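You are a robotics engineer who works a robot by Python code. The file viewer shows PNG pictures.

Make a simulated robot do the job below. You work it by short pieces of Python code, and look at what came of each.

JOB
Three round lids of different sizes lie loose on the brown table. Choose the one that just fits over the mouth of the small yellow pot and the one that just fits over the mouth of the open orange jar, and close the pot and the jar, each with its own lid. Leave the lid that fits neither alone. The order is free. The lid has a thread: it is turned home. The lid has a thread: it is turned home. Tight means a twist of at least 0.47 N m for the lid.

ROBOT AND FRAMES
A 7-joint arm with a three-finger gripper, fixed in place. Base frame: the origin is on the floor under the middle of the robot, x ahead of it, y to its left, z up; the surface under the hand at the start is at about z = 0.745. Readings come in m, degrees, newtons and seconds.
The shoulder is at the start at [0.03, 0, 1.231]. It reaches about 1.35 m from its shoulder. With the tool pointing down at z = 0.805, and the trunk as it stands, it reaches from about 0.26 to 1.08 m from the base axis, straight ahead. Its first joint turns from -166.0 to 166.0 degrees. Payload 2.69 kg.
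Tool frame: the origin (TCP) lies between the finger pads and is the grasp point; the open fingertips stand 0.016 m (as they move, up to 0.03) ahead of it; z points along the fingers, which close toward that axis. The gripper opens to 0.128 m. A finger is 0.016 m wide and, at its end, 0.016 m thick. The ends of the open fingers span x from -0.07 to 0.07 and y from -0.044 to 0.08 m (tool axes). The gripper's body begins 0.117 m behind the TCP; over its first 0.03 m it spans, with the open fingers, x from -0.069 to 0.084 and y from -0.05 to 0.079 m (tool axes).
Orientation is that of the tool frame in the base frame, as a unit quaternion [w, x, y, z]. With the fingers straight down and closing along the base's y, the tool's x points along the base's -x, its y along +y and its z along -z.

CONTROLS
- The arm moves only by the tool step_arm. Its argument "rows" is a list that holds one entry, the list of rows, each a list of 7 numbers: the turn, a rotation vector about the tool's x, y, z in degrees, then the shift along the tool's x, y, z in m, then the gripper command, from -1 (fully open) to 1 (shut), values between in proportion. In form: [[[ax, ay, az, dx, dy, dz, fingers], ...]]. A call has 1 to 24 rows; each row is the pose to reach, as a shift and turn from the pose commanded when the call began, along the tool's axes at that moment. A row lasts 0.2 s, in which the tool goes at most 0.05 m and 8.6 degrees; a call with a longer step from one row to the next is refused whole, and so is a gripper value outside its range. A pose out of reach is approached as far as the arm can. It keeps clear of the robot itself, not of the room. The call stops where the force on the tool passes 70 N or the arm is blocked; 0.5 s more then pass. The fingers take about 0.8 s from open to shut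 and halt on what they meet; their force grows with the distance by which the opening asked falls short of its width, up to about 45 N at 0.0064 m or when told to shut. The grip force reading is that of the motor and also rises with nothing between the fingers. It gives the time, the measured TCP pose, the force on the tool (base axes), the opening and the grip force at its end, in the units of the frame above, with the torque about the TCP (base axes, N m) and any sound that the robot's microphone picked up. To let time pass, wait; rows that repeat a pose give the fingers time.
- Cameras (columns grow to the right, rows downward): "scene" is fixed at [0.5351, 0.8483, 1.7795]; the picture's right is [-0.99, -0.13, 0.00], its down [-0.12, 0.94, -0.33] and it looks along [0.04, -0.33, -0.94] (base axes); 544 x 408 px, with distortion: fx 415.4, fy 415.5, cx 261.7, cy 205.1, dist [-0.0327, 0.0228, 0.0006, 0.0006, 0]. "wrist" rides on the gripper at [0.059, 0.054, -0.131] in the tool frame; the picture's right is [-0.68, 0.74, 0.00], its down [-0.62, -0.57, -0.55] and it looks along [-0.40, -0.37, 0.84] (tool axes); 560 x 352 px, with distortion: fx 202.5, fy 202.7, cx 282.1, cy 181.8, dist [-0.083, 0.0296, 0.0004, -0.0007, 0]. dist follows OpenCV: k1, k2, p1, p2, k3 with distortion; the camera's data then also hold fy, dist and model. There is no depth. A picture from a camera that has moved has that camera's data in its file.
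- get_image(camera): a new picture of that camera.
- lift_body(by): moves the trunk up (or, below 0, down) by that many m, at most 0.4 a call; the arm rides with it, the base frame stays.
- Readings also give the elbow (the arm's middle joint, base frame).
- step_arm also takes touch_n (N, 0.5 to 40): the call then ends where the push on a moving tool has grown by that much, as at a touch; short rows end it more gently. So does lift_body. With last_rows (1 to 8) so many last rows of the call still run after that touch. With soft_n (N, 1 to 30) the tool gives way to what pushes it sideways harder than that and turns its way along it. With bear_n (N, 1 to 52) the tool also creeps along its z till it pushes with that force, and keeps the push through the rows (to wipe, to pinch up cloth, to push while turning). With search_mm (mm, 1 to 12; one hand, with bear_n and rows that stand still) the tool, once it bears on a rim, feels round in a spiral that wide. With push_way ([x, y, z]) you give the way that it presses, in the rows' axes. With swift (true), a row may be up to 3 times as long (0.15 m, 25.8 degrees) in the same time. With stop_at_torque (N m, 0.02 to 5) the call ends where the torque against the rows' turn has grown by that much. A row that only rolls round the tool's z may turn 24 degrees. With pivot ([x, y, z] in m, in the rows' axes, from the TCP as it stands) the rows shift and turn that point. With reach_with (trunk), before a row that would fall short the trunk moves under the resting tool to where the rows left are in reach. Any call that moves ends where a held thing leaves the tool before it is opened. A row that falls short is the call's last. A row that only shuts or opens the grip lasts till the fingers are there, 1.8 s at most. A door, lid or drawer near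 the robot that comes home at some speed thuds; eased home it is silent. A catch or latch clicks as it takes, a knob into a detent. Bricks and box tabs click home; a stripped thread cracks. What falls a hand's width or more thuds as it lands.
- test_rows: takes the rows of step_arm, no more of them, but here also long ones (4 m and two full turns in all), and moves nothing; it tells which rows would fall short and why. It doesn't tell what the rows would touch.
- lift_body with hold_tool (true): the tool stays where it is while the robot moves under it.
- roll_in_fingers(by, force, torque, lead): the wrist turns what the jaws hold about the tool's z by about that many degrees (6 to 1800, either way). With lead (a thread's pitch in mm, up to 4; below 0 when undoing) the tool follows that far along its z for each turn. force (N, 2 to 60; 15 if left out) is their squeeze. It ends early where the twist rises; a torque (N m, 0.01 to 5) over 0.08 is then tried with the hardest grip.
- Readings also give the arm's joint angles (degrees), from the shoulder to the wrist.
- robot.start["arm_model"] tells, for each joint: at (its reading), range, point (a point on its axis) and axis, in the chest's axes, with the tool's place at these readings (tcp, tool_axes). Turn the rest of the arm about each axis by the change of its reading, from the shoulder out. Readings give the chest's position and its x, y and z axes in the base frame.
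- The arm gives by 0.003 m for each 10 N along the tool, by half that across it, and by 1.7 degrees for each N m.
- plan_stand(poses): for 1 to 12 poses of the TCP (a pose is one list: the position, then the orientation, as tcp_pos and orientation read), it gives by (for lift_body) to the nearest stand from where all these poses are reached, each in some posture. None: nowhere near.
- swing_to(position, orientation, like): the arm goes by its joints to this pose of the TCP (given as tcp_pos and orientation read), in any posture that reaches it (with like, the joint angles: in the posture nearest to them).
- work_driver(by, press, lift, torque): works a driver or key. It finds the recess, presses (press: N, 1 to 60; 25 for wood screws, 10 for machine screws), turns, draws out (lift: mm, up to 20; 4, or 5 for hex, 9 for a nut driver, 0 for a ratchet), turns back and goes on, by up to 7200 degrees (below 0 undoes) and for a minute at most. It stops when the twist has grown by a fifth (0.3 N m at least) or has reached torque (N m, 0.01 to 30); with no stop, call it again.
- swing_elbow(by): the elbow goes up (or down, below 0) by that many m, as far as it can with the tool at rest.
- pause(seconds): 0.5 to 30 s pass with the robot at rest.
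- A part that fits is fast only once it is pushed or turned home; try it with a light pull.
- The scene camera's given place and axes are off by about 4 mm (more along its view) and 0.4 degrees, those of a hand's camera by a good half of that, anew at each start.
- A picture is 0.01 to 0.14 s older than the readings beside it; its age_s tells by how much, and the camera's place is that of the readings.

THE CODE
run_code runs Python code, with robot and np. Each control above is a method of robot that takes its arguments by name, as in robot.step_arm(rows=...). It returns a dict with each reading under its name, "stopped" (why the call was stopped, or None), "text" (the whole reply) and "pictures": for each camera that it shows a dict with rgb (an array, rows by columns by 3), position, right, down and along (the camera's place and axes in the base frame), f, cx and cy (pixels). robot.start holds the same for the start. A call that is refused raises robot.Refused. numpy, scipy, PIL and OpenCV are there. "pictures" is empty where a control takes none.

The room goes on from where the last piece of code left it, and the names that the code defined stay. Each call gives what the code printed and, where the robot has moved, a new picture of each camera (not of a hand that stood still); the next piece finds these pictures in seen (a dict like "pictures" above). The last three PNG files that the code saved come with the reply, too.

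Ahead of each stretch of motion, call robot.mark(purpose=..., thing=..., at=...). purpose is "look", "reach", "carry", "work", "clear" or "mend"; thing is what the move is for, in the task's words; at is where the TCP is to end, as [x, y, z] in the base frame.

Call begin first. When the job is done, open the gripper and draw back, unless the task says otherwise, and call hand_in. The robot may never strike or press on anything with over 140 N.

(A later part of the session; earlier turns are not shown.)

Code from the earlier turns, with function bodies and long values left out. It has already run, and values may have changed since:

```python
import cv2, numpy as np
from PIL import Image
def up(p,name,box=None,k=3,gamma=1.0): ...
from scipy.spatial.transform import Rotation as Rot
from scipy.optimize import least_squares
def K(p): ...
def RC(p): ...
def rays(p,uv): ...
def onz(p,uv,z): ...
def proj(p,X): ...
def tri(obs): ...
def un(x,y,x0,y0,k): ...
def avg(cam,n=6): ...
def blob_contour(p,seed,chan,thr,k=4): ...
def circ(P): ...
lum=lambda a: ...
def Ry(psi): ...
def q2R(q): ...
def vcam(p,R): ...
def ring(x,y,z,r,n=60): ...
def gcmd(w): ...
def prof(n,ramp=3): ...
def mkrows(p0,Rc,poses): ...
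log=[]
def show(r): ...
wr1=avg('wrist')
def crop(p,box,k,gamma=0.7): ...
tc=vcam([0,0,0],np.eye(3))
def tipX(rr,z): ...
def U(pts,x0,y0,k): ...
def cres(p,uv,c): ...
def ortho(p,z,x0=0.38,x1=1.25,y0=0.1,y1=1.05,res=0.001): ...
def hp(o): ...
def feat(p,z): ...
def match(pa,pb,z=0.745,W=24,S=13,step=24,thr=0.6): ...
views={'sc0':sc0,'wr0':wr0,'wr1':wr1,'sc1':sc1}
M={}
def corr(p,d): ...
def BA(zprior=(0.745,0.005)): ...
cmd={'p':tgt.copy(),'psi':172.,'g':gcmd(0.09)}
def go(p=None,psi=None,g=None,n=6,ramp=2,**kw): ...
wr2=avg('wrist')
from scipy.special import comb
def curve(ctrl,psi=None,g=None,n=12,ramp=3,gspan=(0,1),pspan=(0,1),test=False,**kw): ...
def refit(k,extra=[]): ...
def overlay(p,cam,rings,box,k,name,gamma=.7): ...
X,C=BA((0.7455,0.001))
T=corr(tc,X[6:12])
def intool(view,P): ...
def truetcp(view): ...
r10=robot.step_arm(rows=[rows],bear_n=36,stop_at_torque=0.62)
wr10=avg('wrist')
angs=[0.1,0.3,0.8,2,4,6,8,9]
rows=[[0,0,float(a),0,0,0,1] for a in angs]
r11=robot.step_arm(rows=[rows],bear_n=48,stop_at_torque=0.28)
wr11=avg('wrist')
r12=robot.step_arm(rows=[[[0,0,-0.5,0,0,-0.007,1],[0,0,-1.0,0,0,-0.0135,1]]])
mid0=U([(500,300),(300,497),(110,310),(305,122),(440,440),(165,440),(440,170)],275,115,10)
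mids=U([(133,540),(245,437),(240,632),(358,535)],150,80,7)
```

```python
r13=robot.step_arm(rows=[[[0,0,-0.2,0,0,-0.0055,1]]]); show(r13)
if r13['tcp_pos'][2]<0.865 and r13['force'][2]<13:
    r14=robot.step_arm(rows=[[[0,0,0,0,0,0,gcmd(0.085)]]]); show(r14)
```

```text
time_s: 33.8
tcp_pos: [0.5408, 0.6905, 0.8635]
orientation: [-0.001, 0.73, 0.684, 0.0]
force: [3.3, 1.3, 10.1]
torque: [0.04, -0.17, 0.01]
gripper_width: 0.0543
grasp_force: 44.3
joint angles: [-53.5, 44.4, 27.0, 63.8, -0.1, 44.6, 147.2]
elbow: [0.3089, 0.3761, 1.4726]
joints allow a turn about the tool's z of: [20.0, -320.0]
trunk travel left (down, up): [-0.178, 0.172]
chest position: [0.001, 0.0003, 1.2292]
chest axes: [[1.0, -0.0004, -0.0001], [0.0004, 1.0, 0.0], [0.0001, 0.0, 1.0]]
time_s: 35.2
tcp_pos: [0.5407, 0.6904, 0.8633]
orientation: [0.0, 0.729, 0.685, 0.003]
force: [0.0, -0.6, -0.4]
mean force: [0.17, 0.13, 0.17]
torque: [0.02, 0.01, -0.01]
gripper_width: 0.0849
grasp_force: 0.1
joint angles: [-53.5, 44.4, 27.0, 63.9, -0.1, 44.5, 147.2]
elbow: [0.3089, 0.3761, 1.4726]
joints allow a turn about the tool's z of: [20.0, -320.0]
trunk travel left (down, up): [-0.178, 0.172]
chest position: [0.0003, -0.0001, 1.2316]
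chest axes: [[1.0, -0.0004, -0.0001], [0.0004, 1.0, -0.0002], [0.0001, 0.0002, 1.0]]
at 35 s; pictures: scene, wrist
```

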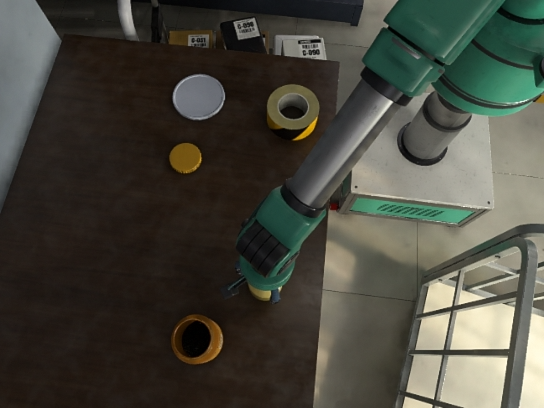

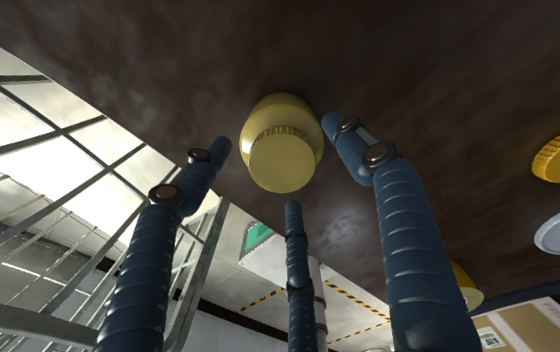

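```python
def yaw(r): 
    R=q2R(r['orientation']); return float(np.degrees(np.arctan2(-R[1,0],-R[0,0])))
cmd.update(p=np.array(r14['tcp_pos']),psi=yaw(r14),g=gcmd(0.085)); print(cmd)
robot.mark(purpose='reach',thing='middle lid for the orange jar',at=[0.799,0.381,0.775])
r15=curve([[0.5407,0.6904,0.99],[0.799,0.381,0.98],[0.799,0.381,0.80]],psi=cmd['psi']+186,g=gcmd(0.104),n=24,ramp=2,gspan=(0.1,0.4))
wr15=avg('wrist'); sc15=avg('scene'); up(wr15,'a.png',(190,80,370,230),8,0.7); up(sc15,'b.png',(235,250,300,315),10,0.7)
```

```text
{'p': array([0.5407, 0.6904, 0.8633]), 'psi': -93.56412652367585, 'g': -0.328125}
time_s: 40.5
tcp_pos: [0.7989, 0.378, 0.7968]
orientation: [0.002, 0.724, -0.69, 0.001]
force: [-0.7, -0.4, 0.4]
torque: [0.05, -0.02, 0.02]
gripper_width: 0.1043
grasp_force: 0.0
joint angles: [-26.3, 49.3, 27.9, 61.5, -0.3, 41.6, -66.1]
elbow: [0.4671, 0.216, 1.426]
joints allow a turn about the tool's z of: [230.0, -100.0]
trunk travel left (down, up): [-0.178, 0.172]
chest position: [0.0001, -0.0003, 1.2317]
chest axes: [[1.0, -0.0004, 0.0001], [0.0004, 1.0, 0.0], [-0.0001, 0.0, 1.0]]
at 40 s; pictures: scene, wrist, a.png, b.png
```

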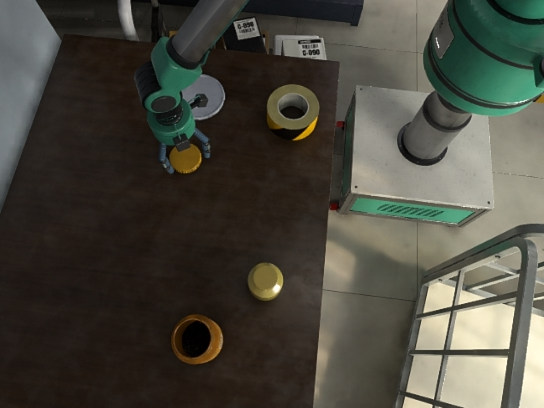

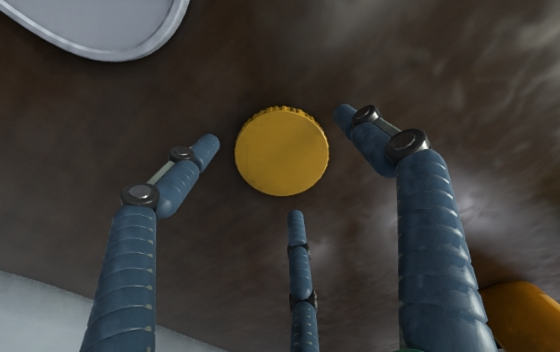

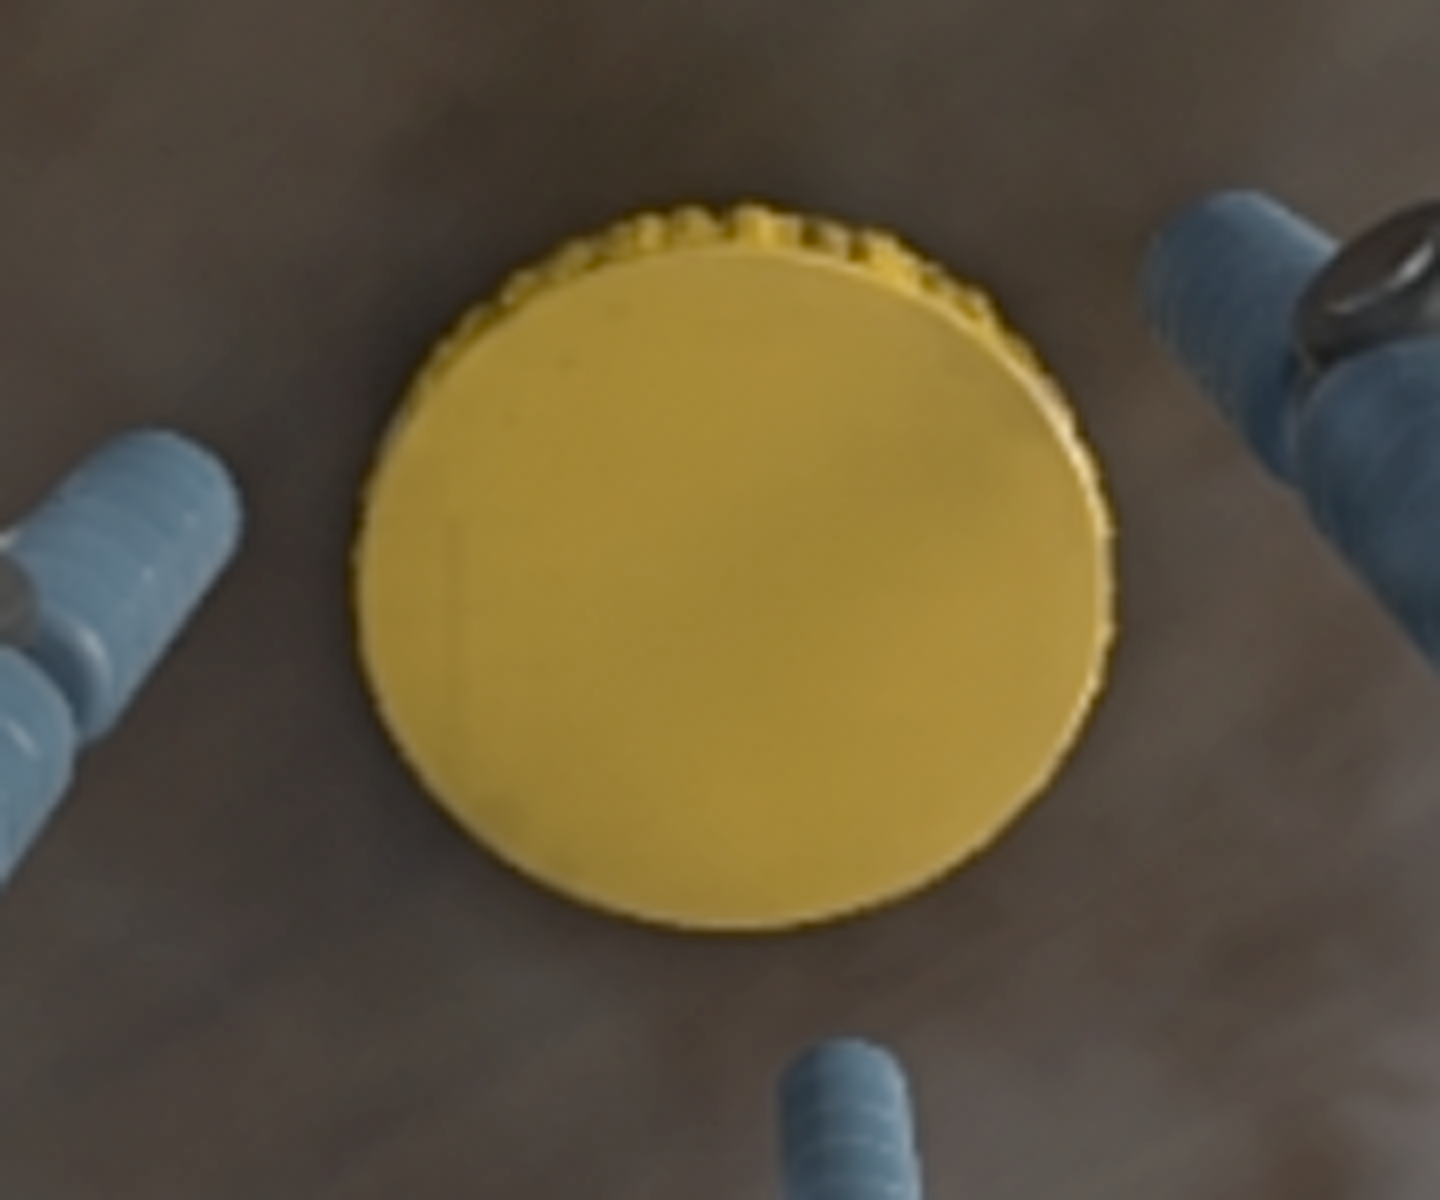

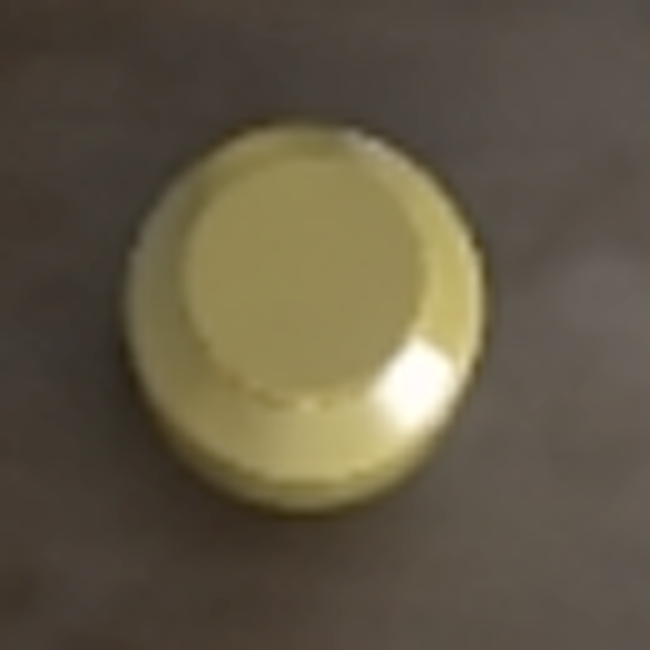

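```python
uv=U([(358,585),(1112,590),(735,932),(735,243),(465,830),(1003,830),(470,345),(1000,340)],190,80,8)
for D in (0.083,0.084,0.085,0.086):
    f=least_squares(lambda c:cres(T,uv,[*(c-1),D]),[1,1,1.03],diff_step=1e-4); c0=f.x-1
    g=least_squares(lambda c:cres(T,U([(735,203),(575,243),(890,238)],190,80,8),[*c0[:2],c[0]-1,D]),[1.05],diff_step=1e-4)
    print(D,c0,f.fun.round(1),g.x-1, np.array(r15['tcp_pos'])+q2R(r15['orientation'])@c0)
print(q2R(r15['orientation']),yaw(r15),cmd)
views['wr15']=wr15
for a,b in [('wr15','sc0'),('wr15','wr0'),('wr15','wr1')]:
    m=match(views[a],views[b],thr=0.7)
    if len(m)>4: M[a,b]=m; print(a,b,len(m),np.median(m[:,4:],0),m[:,4:].std(0))
X,C=BA((0.7455,0.001)); T=corr(tc,X[6:12]); print(truetcp('wr15'))
```

```text
0.083 [-0.0006 -0.0013  0.0303] [-0.2 -0.3  0.2  0.2  0.2 -0.1 -0.2  0.2] [0.0474] [0.8001 0.3785 0.7665]
0.084 [-0.0013 -0.0019  0.0322] [-0.2 -0.3  0.2  0.2  0.2 -0.1 -0.2  0.2] [0.0495] [0.8007 0.3793 0.7646]
0.085 [-0.0021 -0.0026  0.0341] [-0.2 -0.3  0.2  0.2  0.2 -0.1 -0.2  0.2] [0.0516] [0.8013 0.38   0.7626]
0.086 [-0.0028 -0.0032  0.0361] [-0.2 -0.3  0.2  0.2  0.2 -0.1 -0.2  0.2] [0.0537] [0.8019 0.3808 0.7607]
[[ 0.0481 -0.9988 -0.0013]
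 [-0.9988 -0.0481 -0.0043]
 [ 0.0042  0.0015 -1.    ]] 92.75503582911034 {'p': array([0.799, 0.381, 0.8  ]), 'psi': 92.43587347632415, 'g': -0.625}
wr15 sc0 110 [0.7946 0.8596 7.8375] [0.0623 1.4568 1.3908]
wr15 wr0 72 [ 0.8382 -7.0253 -1.1959] [0.048  2.1716 1.3776]
wr15 wr1 8 [ 0.792  -1.115   1.5273] [0.0584 0.4269 0.8039]
scene [-0.3074 -0.2455 -0.0831  2.1845  0.6571  5.2065] [0.0547 0.0701 0.0964 1.2859 1.054  2.1803]
wrist [ 0.0988 -0.4285  0.2683  0.4731 -0.6933  2.1454] [0.0516 0.0751 0.085  0.2379 0.7014 0.9306]
table 745.7505987108937 0.9990766020298059
tips [0.1281, 0.0899, 0.0747] [10.2523 20.6182 22.4822 -0.1238] rms 0.6522109864897364 0.23097898283475082
[[ 0.0058  0.0719 -0.0803 -0.1491  0.0596  0.3409]
 [-0.0086 -0.0356  0.033   0.8367 -0.1059  0.5313]
 [ 0.0316  0.0184  0.0812 -1.0637  1.8755  0.0006]
 [-0.0781  0.0073 -0.0371  0.0305 -0.512  -0.1611]
 [-0.037   0.0642  0.0077 -0.5214 -0.0407 -0.5437]
 [ 0.0506  0.0812  0.0282 -0.0493  0.8292 -0.1283]
 [ 0.0331 -0.1342  0.0663 -0.2084 -0.6985  0.0524]]
(array([0.797 , 0.3777, 0.7956]), array([[ 0.0439, -0.999 , -0.0061],
       [-0.999 , -0.0439, -0.0057],
       [ 0.0054,  0.0063, -1.    ]]))
at 40 s; pictures: none, as the robot has not moved
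```

```python
cmd['p']=np.array(r15['tcp_pos'])
r=go([0.8008,0.3795,0.7745],psi=cmd['psi']+15,n=4,touch_n=3)
if r['stopped'] is None:
    r16=robot.step_arm(rows=[[[0,0,0,0,0,0,1.0]]]); cmd['g']=1.0; show(r16)
    wr16=avg('wrist'); up(wr16,'a.png',(190,80,370,230),8,0.7)
```

```text
time_s: 41.9
tcp_pos: [0.8001, 0.3796, 0.7725]
orientation: [0.003, 0.807, -0.59, 0.003]
force: [0.2, 0.2, 0.0]
torque: [0.04, -0.01, 0.0]
gripper_width: 0.1043
grasp_force: 0.2
joint angles: [-26.4, 51.3, 27.9, 60.2, -0.6, 40.7, -80.8]
elbow: [0.4729, 0.2174, 1.4083]
joints allow a turn about the tool's z of: [250.0, -90.0]
trunk travel left (down, up): [-0.178, 0.172]
chest position: [0.0005, -0.0002, 1.2316]
chest axes: [[1.0, -0.0004, -0.0003], [0.0004, 1.0, -0.0001], [0.0003, 0.0001, 1.0]]
time_s: 43.0
tcp_pos: [0.8, 0.3798, 0.7725]
orientation: [0.001, 0.808, -0.589, 0.001]
force: [-1.1, -0.2, 1.1]
mean force: [-0.29, 0.24, 0.85]
torque: [0.08, 0.0, 0.04]
gripper_width: 0.0841
grasp_force: 44.5
joint angles: [-26.3, 51.3, 28.0, 60.3, -0.2, 40.5, -81.4]
elbow: [0.473, 0.2212, 1.408]
joints allow a turn about the tool's z of: [250.0, -90.0]
trunk travel left (down, up): [-0.178, 0.172]
chest position: [0.0003, -0.0002, 1.2316]
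chest axes: [[1.0, -0.0004, -0.0001], [0.0004, 1.0, -0.0001], [0.0001, 0.0001, 1.0]]
at 43 s; pictures: scene, wrist, a.png
```

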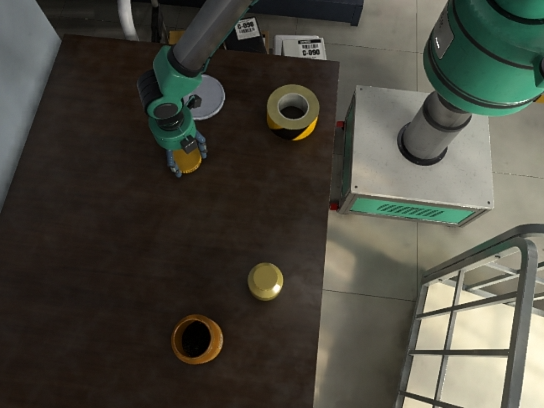

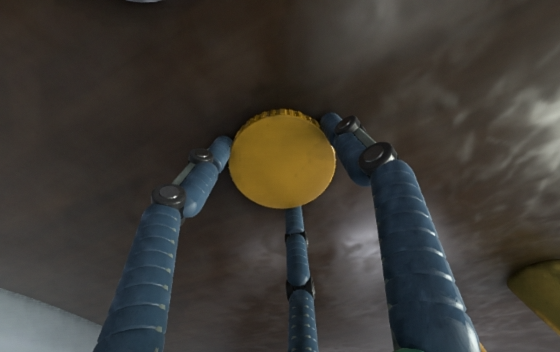

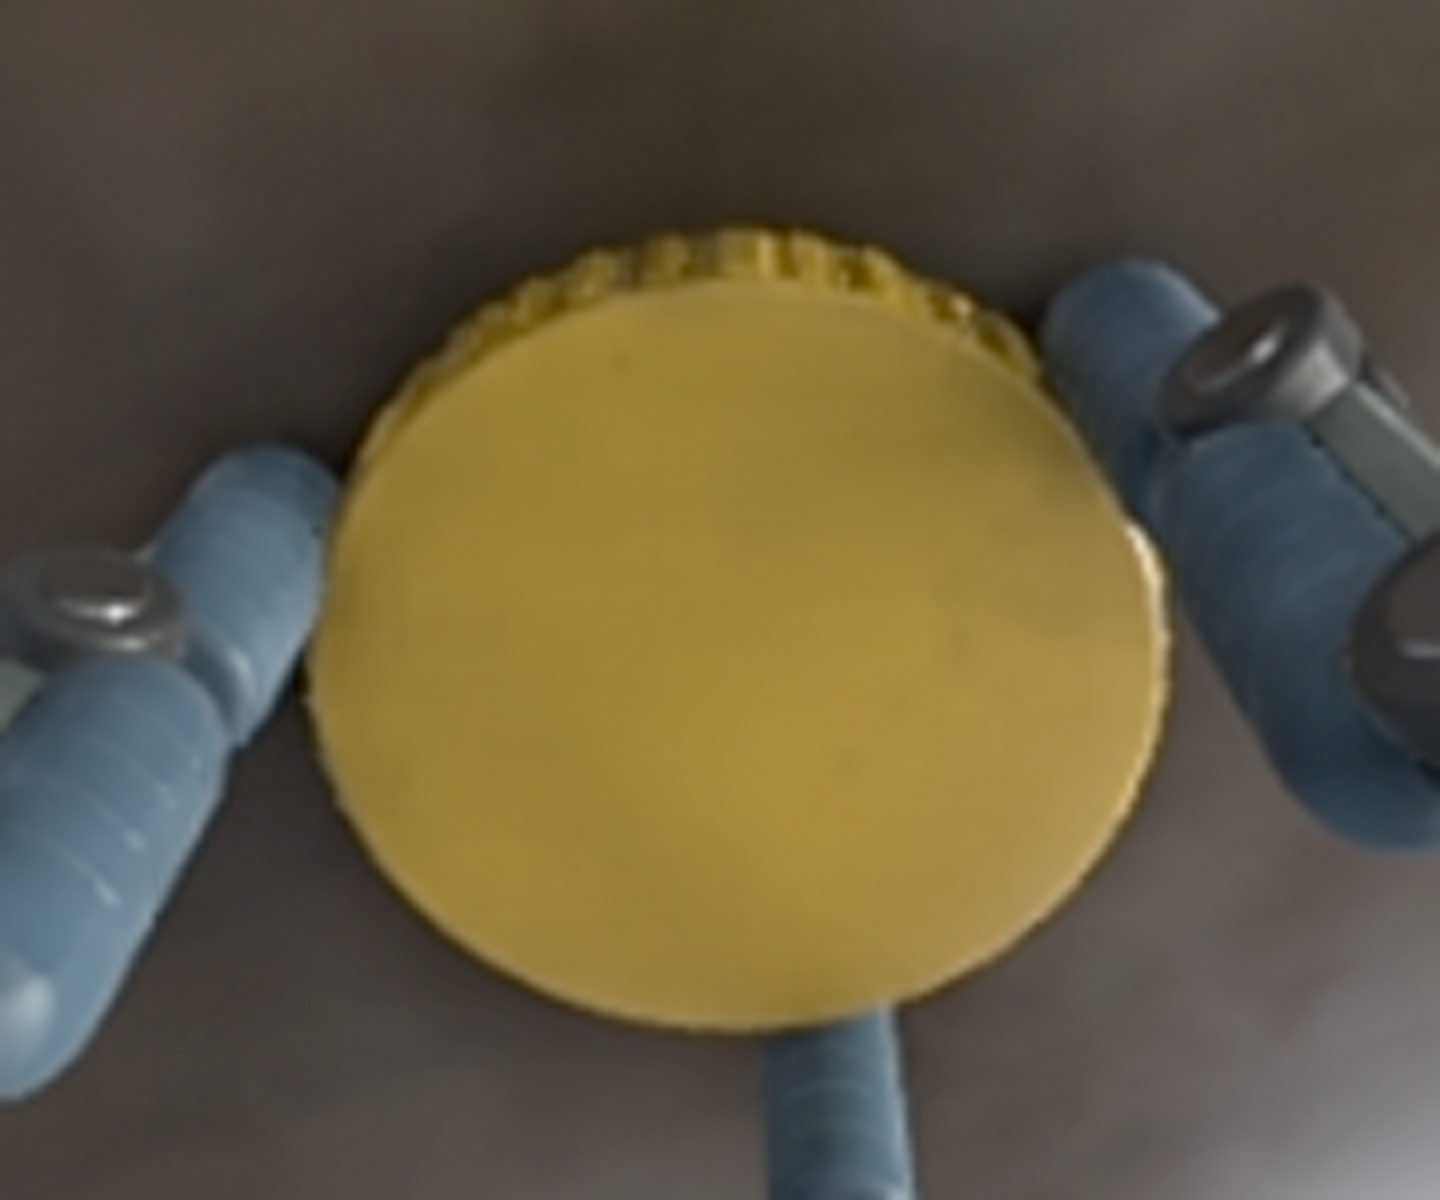

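```python
zs=np.array([q2R(r['orientation'])[:,2] for r in log]); print(zs[:,:2].T)
zm=zs[-4:].mean(0); zm/=np.linalg.norm(zm); print(zm)
jar=refit('jar')
tilt=Rot.from_rotvec(np.cross([0,0,-1.],zm)).as_matrix()
cmd['p']=np.array([0.8001,0.3797,0.7727])
p0=cmd['p'].copy(); s0=cmd['psi']; psi=215.
Pc=np.array([p0,[0.80,0.38,0.93],[0.74,0.60,1.02],[0.6737,0.8408,0.985]]); t=np.linspace(0,1,400)
B=sum(comb(3,i)*(t**i*(1-t)**(3-i))[:,None]*Pc[i] for i in range(4)); L=np.r_[0,np.cumsum(np.linalg.norm(np.diff(B,axis=0),axis=1))]
poses=[(np.array([np.interp(u*L[-1],L,B[:,k]) for k in range(3)]),Ry(s0+(psi-s0)*u),1.0) for u in prof(17,3)]
rows=mkrows(p0,tilt@Ry(s0),poses)
tt=robot.test_rows(rows=rows)['text']; print(tt)
if tt.startswith('every'):
    robot.mark(purpose='carry',thing='middle lid onto the orange jar',at=[0.6737,0.8408,0.91])
    r17=robot.step_arm(rows=rows); show(r17); cmd.update(p=Pc[-1],psi=psi)
    wr17=avg('wrist'); views['wr17']=wr17; up(wr17,'a.png',(215,65,350,160),11,0.65)
```

```text
[[ 0.004  -0.0022 -0.0022 -0.0022 -0.002  -0.002  -0.0004 -0.0035  0.004   0.0009  0.0015  0.0015  0.0014 -0.0014  0.0044 -0.0013  0.0013  0.0004]
 [-0.0003  0.0018  0.0018  0.0018 -0.0004 -0.0004  0.002  -0.0028  0.0005 -0.0027 -0.0013  0.0014 -0.0015  0.0015  0.0041 -0.0043 -0.0084 -0.0028]]
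[ 0.0012 -0.0028 -1.    ]
jar [0.6725 0.8392 0.8927 0.0794] [ 0.4  0.5  0.3  0.2  0.1 -0.1  0.1  0.1 -0.5 -0.7 -0.8 -0.3]
every row is in reach
time_s: 45.0
tcp_pos: [0.7653, 0.5056, 0.9442]
orientation: [0.0, 0.965, -0.261, 0.001]
force: [-0.5, 0.5, 0.5]
torque: [-0.01, -0.02, -0.04]
gripper_width: 0.012
grasp_force: 3.7
joint angles: [-34.6, 43.7, 23.0, 60.8, -0.2, 52.5, -115.1]
elbow: [0.4103, 0.2636, 1.4969]
joints allow a turn about the tool's z of: [280.0, -50.0]
trunk travel left (down, up): [-0.178, 0.172]
chest position: [0.0003, -0.0, 1.2316]
chest axes: [[1.0, -0.0004, 0.0], [0.0004, 1.0, -0.0003], [0.0, 0.0003, 1.0]]
stopped in row 8: the held thing left the tool; the commanded pose is now the measured one
at 45 s; pictures: scene, wrist, a.png
```

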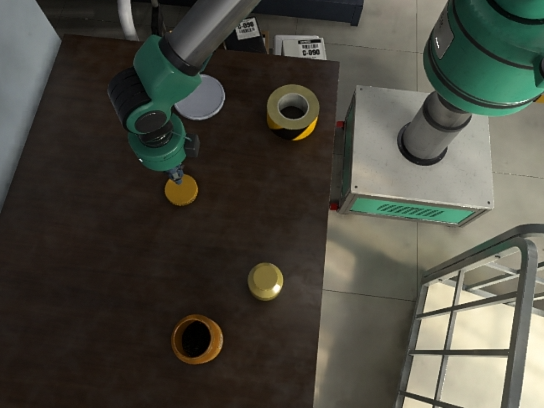

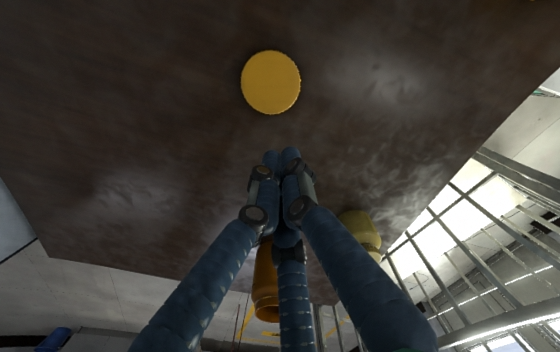

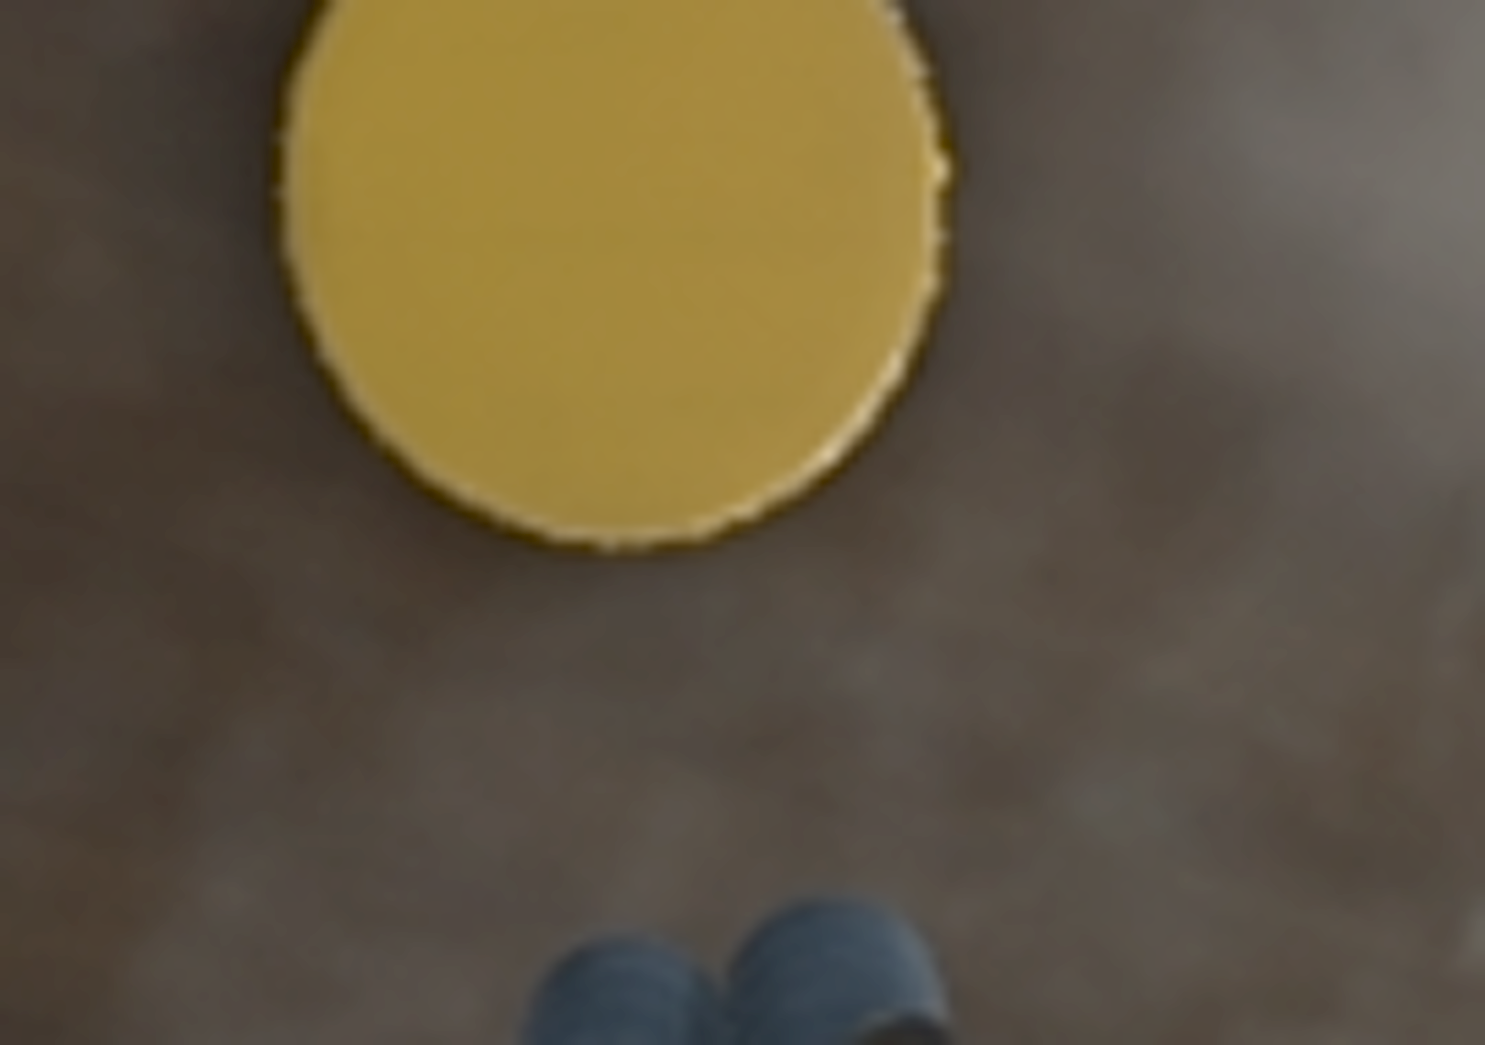

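```python
sc17=avg('scene'); wr17=avg('wrist'); views['wr17']=wr17; views['sc17']=sc17
for a,b in [('wr17','sc0'),('wr17','wr0'),('wr17','wr1'),('wr17','wr15')]:
    m=match(views[a],views[b],thr=0.7)
    if len(m)>4: M[a,b]=m; print(a,b,len(m),np.median(m[:,4:],0),m[:,4:].std(0))
X,C=BA((0.7455,0.001)); T=corr(tc,X[6:12]); print(truetcp('wr17'))
c=blob_contour(wr17,(270,82),lum,85); print(circ(onz(C['wr17'],c,0.7625)),circ(onz(corr(wr17,X[6:12]),c,0.7625)))
Image.fromarray(np.hstack([crop(wr17,(230,42,310,122),9),crop(sc17,(152,160,212,220),12)])).save('a.png')
print({k:v for k,v in r17.items() if k not in('pictures','text')})
```

```text
wr17 sc0 170 [0.8486 3.0825 7.9576] [0.0688 1.5026 1.5281]
wr17 wr0 45 [ 0.8932 -4.1578 -0.4513] [0.0436 1.0228 0.5454]
wr17 wr1 99 [0.899  0.1456 2.2443] [0.0609 0.7297 0.7755]
wr17 wr15 65 [0.8391 2.0497 1.2607] [0.0646 1.0092 0.6526]
scene [-0.2359 -0.2753 -0.0827  1.7862 -0.6326  5.4534] [0.0449 0.0592 0.0927 1.1098 0.8972 2.0951]
wrist [ 0.1007 -0.4161  0.2634  0.5147 -0.5733  2.2978] [0.0472 0.0704 0.0824 0.2234 0.6854 0.9243]
table 745.7210136680386 0.9897291163580944
tips [0.1281, 0.0899, 0.0747] [10.0072 20.3134 22.1693 -0.2579] rms 0.5998134916884115 0.23443437228806707
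[[-0.0365  0.0516 -0.0717 -0.2733  0.0003  0.478 ]
 [ 0.0124 -0.0237  0.0281  1.1036 -0.325   0.4481]
 [ 0.0319  0.0187  0.0743 -0.926   1.8394 -0.0114]
 [-0.0804  0.0044 -0.0384  0.0713 -0.5644 -0.1682]
 [-0.043   0.061   0.0061 -0.485  -0.0671 -0.5583]
 [ 0.0486  0.0757  0.0256 -0.0274  0.7833 -0.1467]
 [ 0.0552 -0.1662  0.0804 -0.1504 -0.9639  0.2226]
 [ 0.0149  0.0116 -0.0037 -0.0254  0.4736 -0.1164]]
(array([0.7641, 0.5051, 0.9431]), array([[ 0.8635, -0.5043,  0.    ],
       [-0.5043, -0.8635, -0.0033],
       [ 0.0016,  0.0028, -1.    ]]))
[0.7915 0.4714 0.0825 0.0003] [0.7915 0.4709 0.0824 0.0003]
{'stopped': 'stopped in row 8: the held thing left the tool; the commanded pose is now the measured one', 'time_s': 45.0, 'tcp_pos': [0.7653, 0.5056, 0.9442], 'orientation': [0.0, 0.965, -0.261, 0.001], 'force': [-0.5, 0.5, 0.5], 'torque': [-0.01, -0.02, -0.04], 'gripper_width': 0.012, 'grasp_force': 3.7, 'joint angles': [-34.6, 43.7, 23.0, 60.8, -0.2, 52.5, -115.1], 'elbow': [0.4103, 0.2636, 1.4969], "joints allow a turn about the tool's z of": [280.0, -50.0], 'trunk travel left (down, up)': [-0.178, 0.172], 'chest position': [0.0003, -0.0, 1.2316], 'chest axes': [[1.0, -0.0004, 0.0], [0.0004, 1.0, -0.0003], [0.0, 0.0003, 1.0]], 'stopped in row 8': 'the held thing left the tool; the commanded pose is now the measured one'}
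at 45 s; pictures: a.png
```

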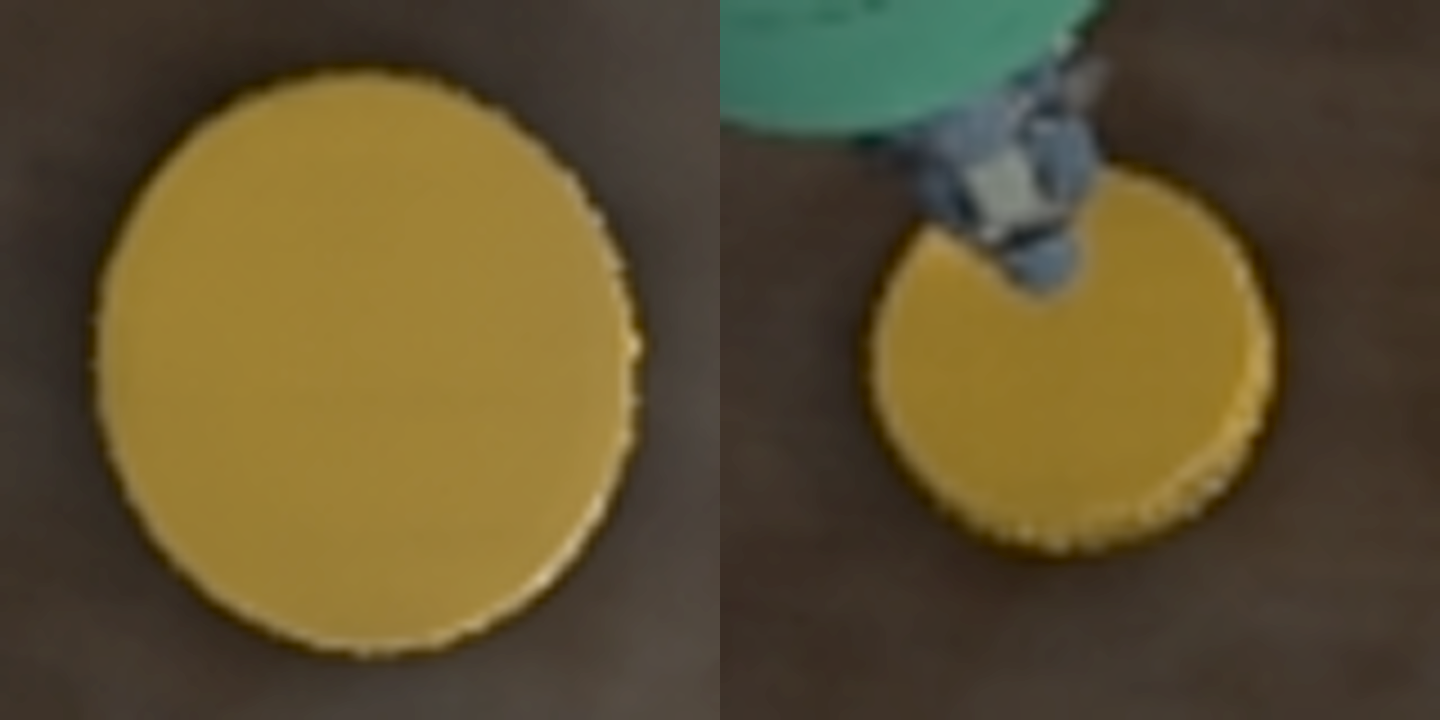

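```python
robot.mark(purpose='mend',thing='pick up the dropped middle lid',at=[0.7925,0.472,0.773])
cmd.update(p=np.array(r17['tcp_pos']),psi=yaw(r17),g=1.0); print(cmd)
r18=curve([[0.7925,0.472,0.90],[0.7925,0.472,0.797]],psi=186,g=gcmd(0.104),n=8,ramp=2,gspan=(0,0.3))
wr18=avg('wrist'); up(wr18,'a.png',(190,80,370,230),8,0.7)
```

```text
{'p': array([0.7653, 0.5056, 0.9442]), 'psi': 149.7310210564734, 'g': 1.0}
time_s: 47.1
tcp_pos: [0.7923, 0.4742, 0.7969]
orientation: [0.0, 0.999, 0.053, 0.001]
force: [-0.2, 0.2, -0.5]
torque: [0.0, 0.03, 0.03]
gripper_width: 0.1033
grasp_force: 0.0
joint angles: [-31.8, 54.1, 24.8, 55.7, 0.0, 45.3, -154.1]
elbow: [0.4568, 0.2619, 1.403]
joints allow a turn about the tool's z of: [320.0, -10.0]
trunk travel left (down, up): [-0.178, 0.172]
chest position: [0.0006, -0.0002, 1.2317]
chest axes: [[1.0, -0.0004, -0.0004], [0.0004, 1.0, -0.0001], [0.0004, 0.0001, 1.0]]
at 47 s; pictures: scene, wrist, a.png
```

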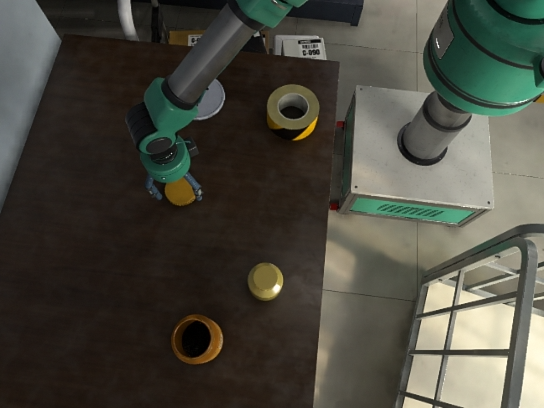

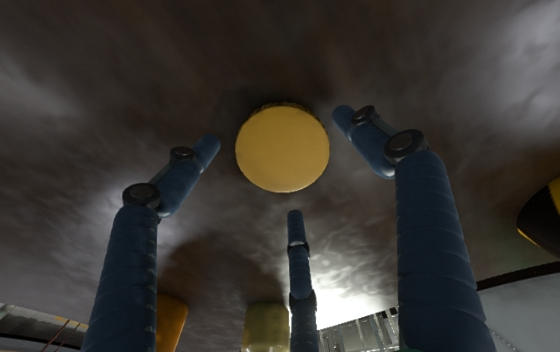

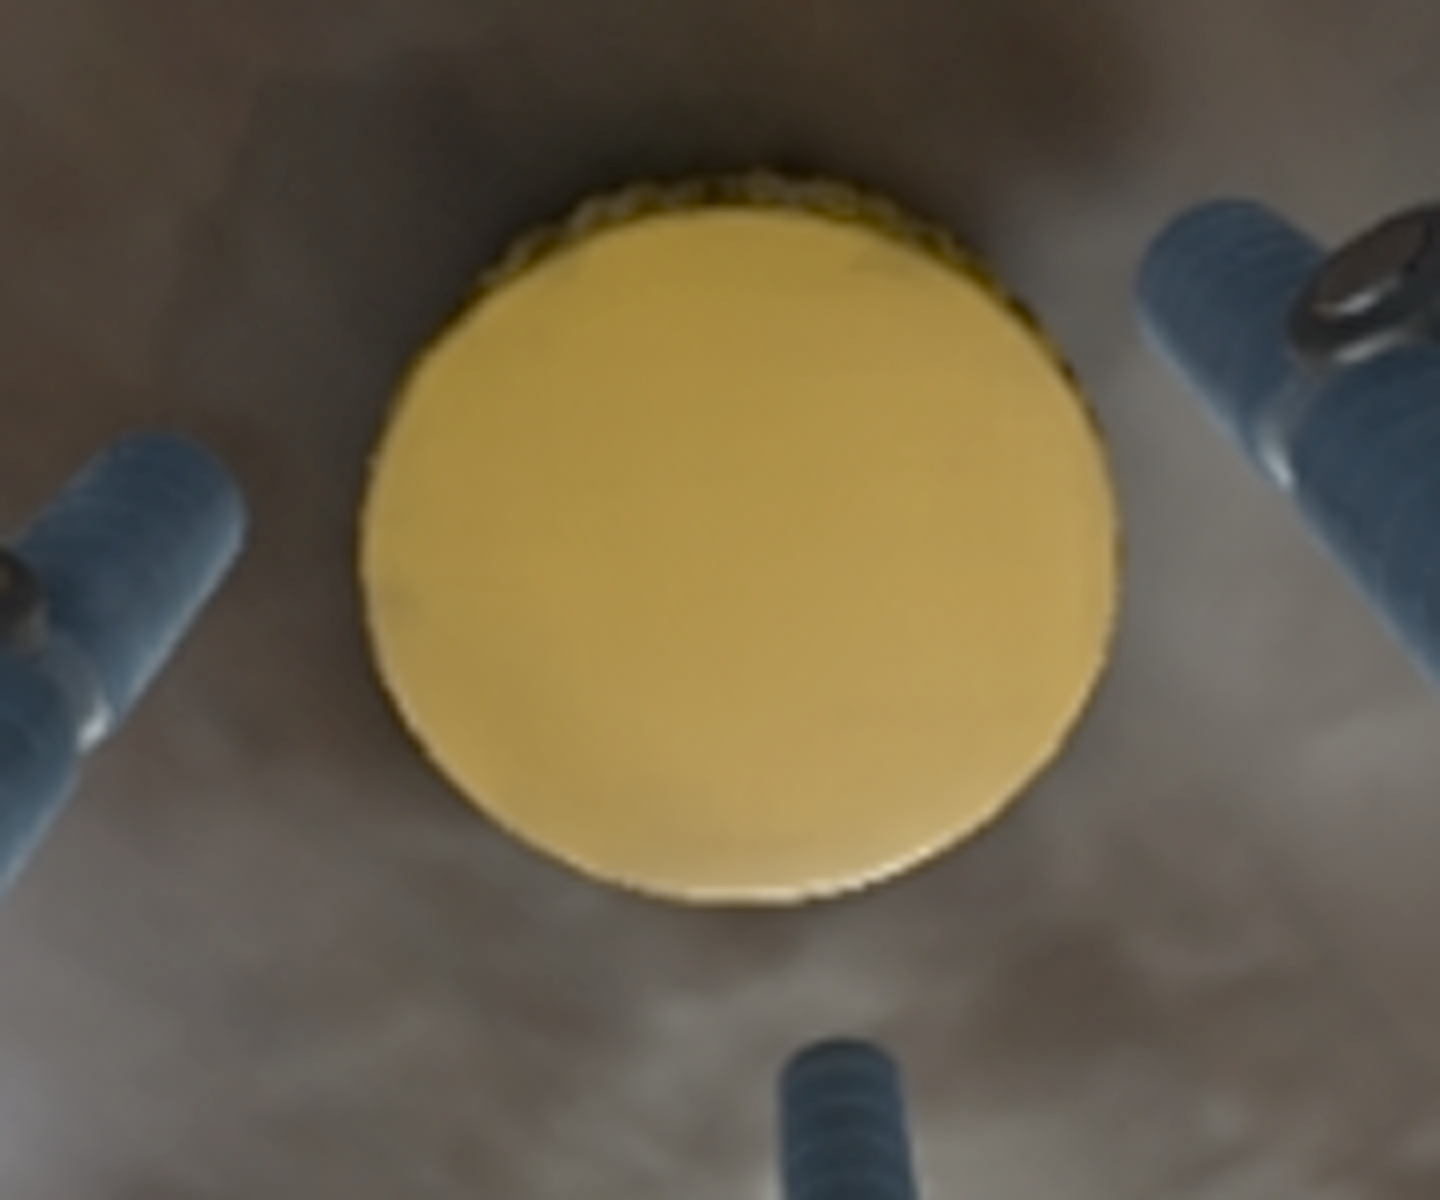

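```python
def lidfit(uv,D=0.0843):
    f=least_squares(lambda c:cres(T,uv,[*(c-1),D]),[1,1,1.03],diff_step=1e-4); return f.x-1
held=lidfit(U([(306,680),(1169,660),(735,1033),(740,278),(420,925),(1050,920),(420,410),(1050,400)],190,80,8))
now=lidfit(U([(361,550),(1119,555),(740,908),(740,207),(470,803),(1010,803),(470,310),(1010,307)],190,80,8))
print(held,now)
d=now-held; print(d)
assert abs(d[2]-0.0244)<0.003 and np.linalg.norm(d[:2])<0.006
dx=Ry(cmd['psi'])@np.array([d[0],d[1],0])
r=go([cmd['p'][0]+dx[0],cmd['p'][1]+dx[1],0.7730],n=4,touch_n=3)
if r['stopped'] is None:
    r19=robot.step_arm(rows=[[[0,0,0,0,0,0,1.0]]]); cmd['g']=1.0; show(r19)
    wr19=avg('wrist')
    robot.mark(purpose='carry',thing='middle lid onto the orange jar',at=[0.6737,0.8408,0.91])
    r20=go(cmd['p']+[0,0.002,0.035],n=5)
    wr20=avg('wrist')
    Image.fromarray(np.hstack([crop(wr19,(200,90,360,230),6),crop(wr20,(200,90,360,230),6)])).save('a.png')
```

```text
[ 0.0004 -0.0001  0.0101] [0.0006 0.0006 0.0346]
[0.0002 0.0007 0.0245]
time_s: 48.8
tcp_pos: [0.7933, 0.4724, 0.7719]
orientation: [0.001, 0.999, 0.052, 0.001]
force: [0.1, -0.3, 1.3]
torque: [0.01, 0.01, -0.01]
gripper_width: 0.1033
grasp_force: 0.1
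joint angles: [-31.8, 56.1, 24.8, 54.5, -0.2, 44.5, -154.1]
elbow: [0.4603, 0.265, 1.3833]
joints allow a turn about the tool's z of: [320.0, -10.0]
trunk travel left (down, up): [-0.178, 0.172]
chest position: [0.0003, -0.0002, 1.2316]
chest axes: [[1.0, -0.0004, -0.0001], [0.0004, 1.0, -0.0001], [0.0001, 0.0001, 1.0]]
time_s: 50.0
tcp_pos: [0.7929, 0.472, 0.7736]
orientation: [0.0, 0.999, 0.052, 0.001]
force: [-0.4, -1.6, 0.8]
mean force: [-0.04, -0.12, 0.3]
torque: [0.03, -0.02, -0.02]
gripper_width: 0.0843
grasp_force: 44.5
joint angles: [-31.7, 56.0, 24.8, 54.6, -0.2, 44.4, -154.2]
elbow: [0.4603, 0.265, 1.3833]
joints allow a turn about the tool's z of: [320.0, -10.0]
trunk travel left (down, up): [-0.178, 0.172]
chest position: [0.0003, -0.0001, 1.2316]
chest axes: [[1.0, -0.0004, -0.0001], [0.0004, 1.0, -0.0001], [0.0001, 0.0001, 1.0]]
time_s: 51.4
tcp_pos: [0.7943, 0.4747, 0.8085]
orientation: [0.001, 0.999, 0.052, 0.001]
force: [0.8, 0.2, 0.3]
torque: [0.01, 0.02, 0.0]
gripper_width: 0.0843
grasp_force: 44.6
joint angles: [-31.9, 53.5, 24.5, 55.9, -0.2, 46.0, -154.0]
elbow: [0.4538, 0.2638, 1.4085]
joints allow a turn about the tool's z of: [320.0, -10.0]
trunk travel left (down, up): [-0.178, 0.172]
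chest position: [0.0003, -0.0001, 1.2316]
chest axes: [[1.0, -0.0004, -0.0001], [0.0004, 1.0, -0.0001], [0.0001, 0.0001, 1.0]]
at 51 s; pictures: scene, wrist, a.png
```

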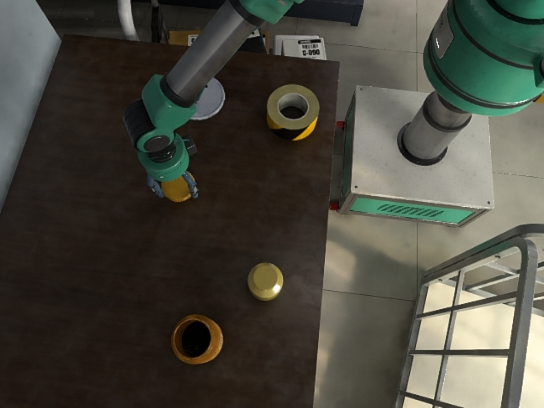

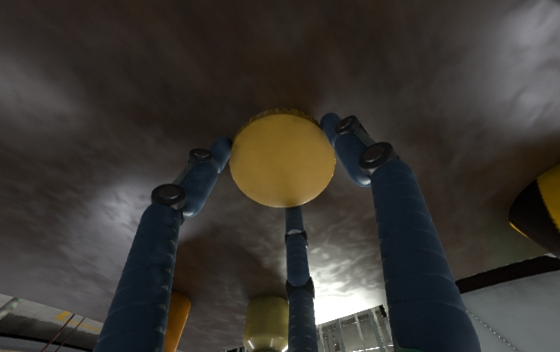

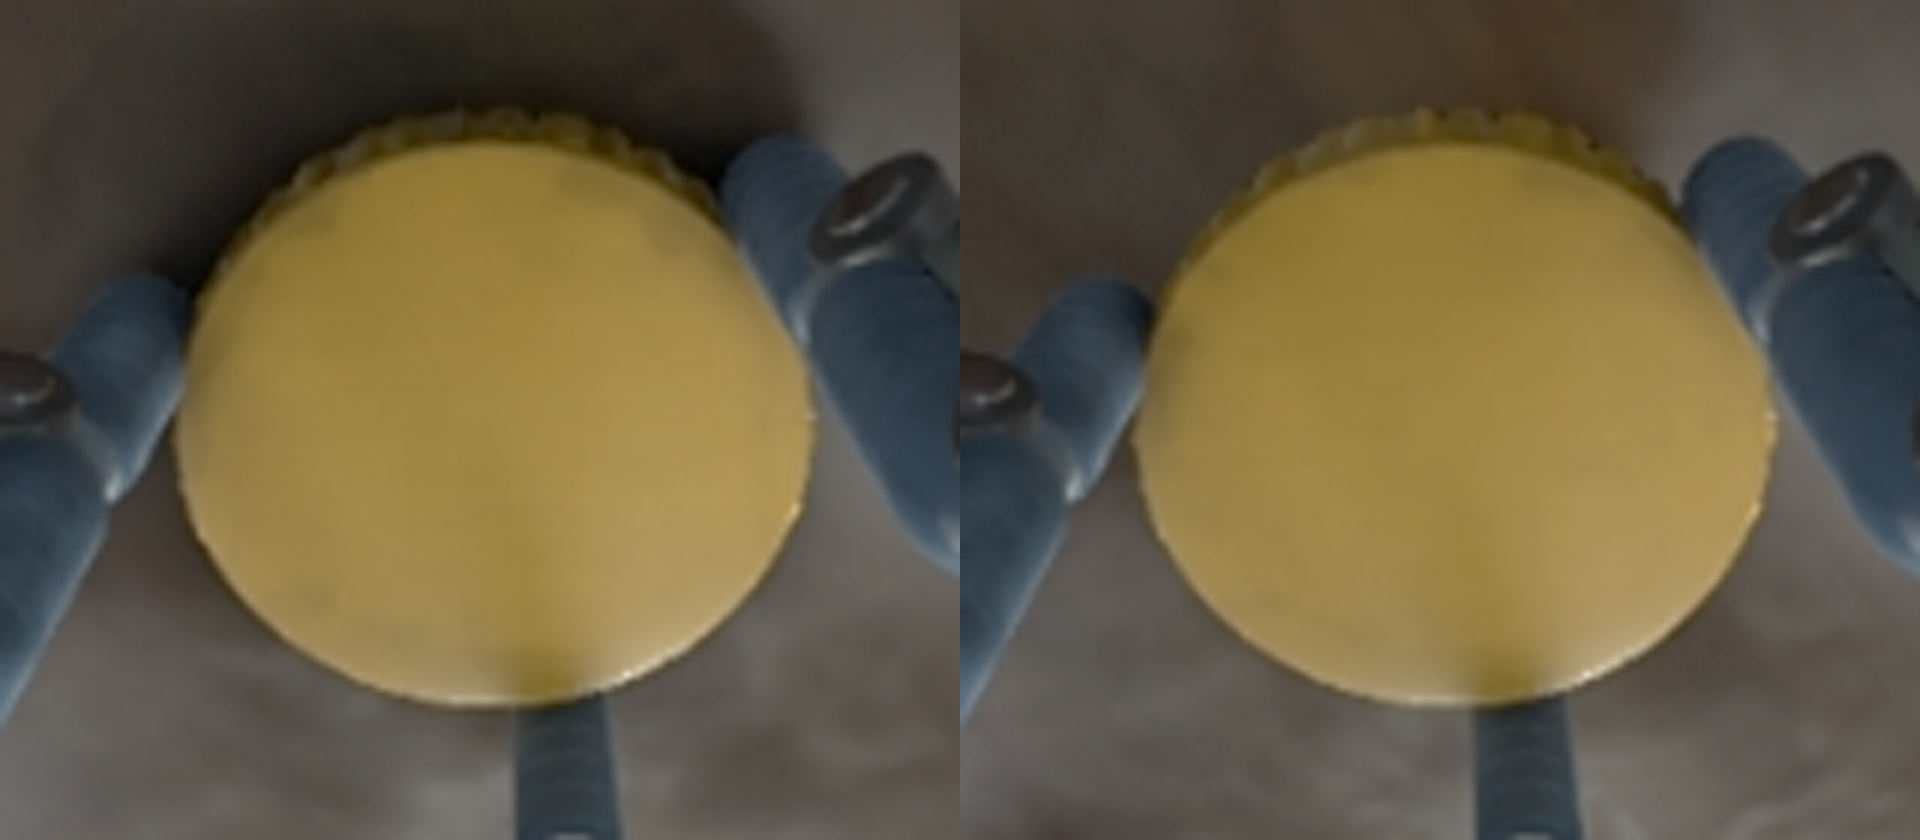

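```python
r21=curve([[0.78,0.52,0.92],[0.72,0.70,1.0],[0.6732,0.8405,0.985]],psi=213,n=20,ramp=4)
wr21=avg('wrist'); views['wr21']=wr21; up(wr21,'a.png',(215,60,350,160),11,0.65)
```

```text
time_s: 55.8
tcp_pos: [0.6724, 0.8421, 0.983]
orientation: [0.001, 0.958, 0.285, 0.0]
force: [-0.3, -0.1, 0.4]
torque: [-0.04, 0.01, 0.0]
gripper_width: 0.0843
grasp_force: 44.7
joint angles: [-52.7, 79.2, -1.1, 20.3, 0.0, 81.7, -160.4]
elbow: [0.3637, 0.4366, 1.2959]
joints allow a turn about the tool's z of: [330.0, -10.0]
trunk travel left (down, up): [-0.178, 0.172]
chest position: [0.0004, 0.0001, 1.2316]
chest axes: [[1.0, -0.0004, -0.0002], [0.0004, 1.0, -0.0003], [0.0002, 0.0003, 1.0]]
at 56 s; pictures: scene, wrist, a.png
```

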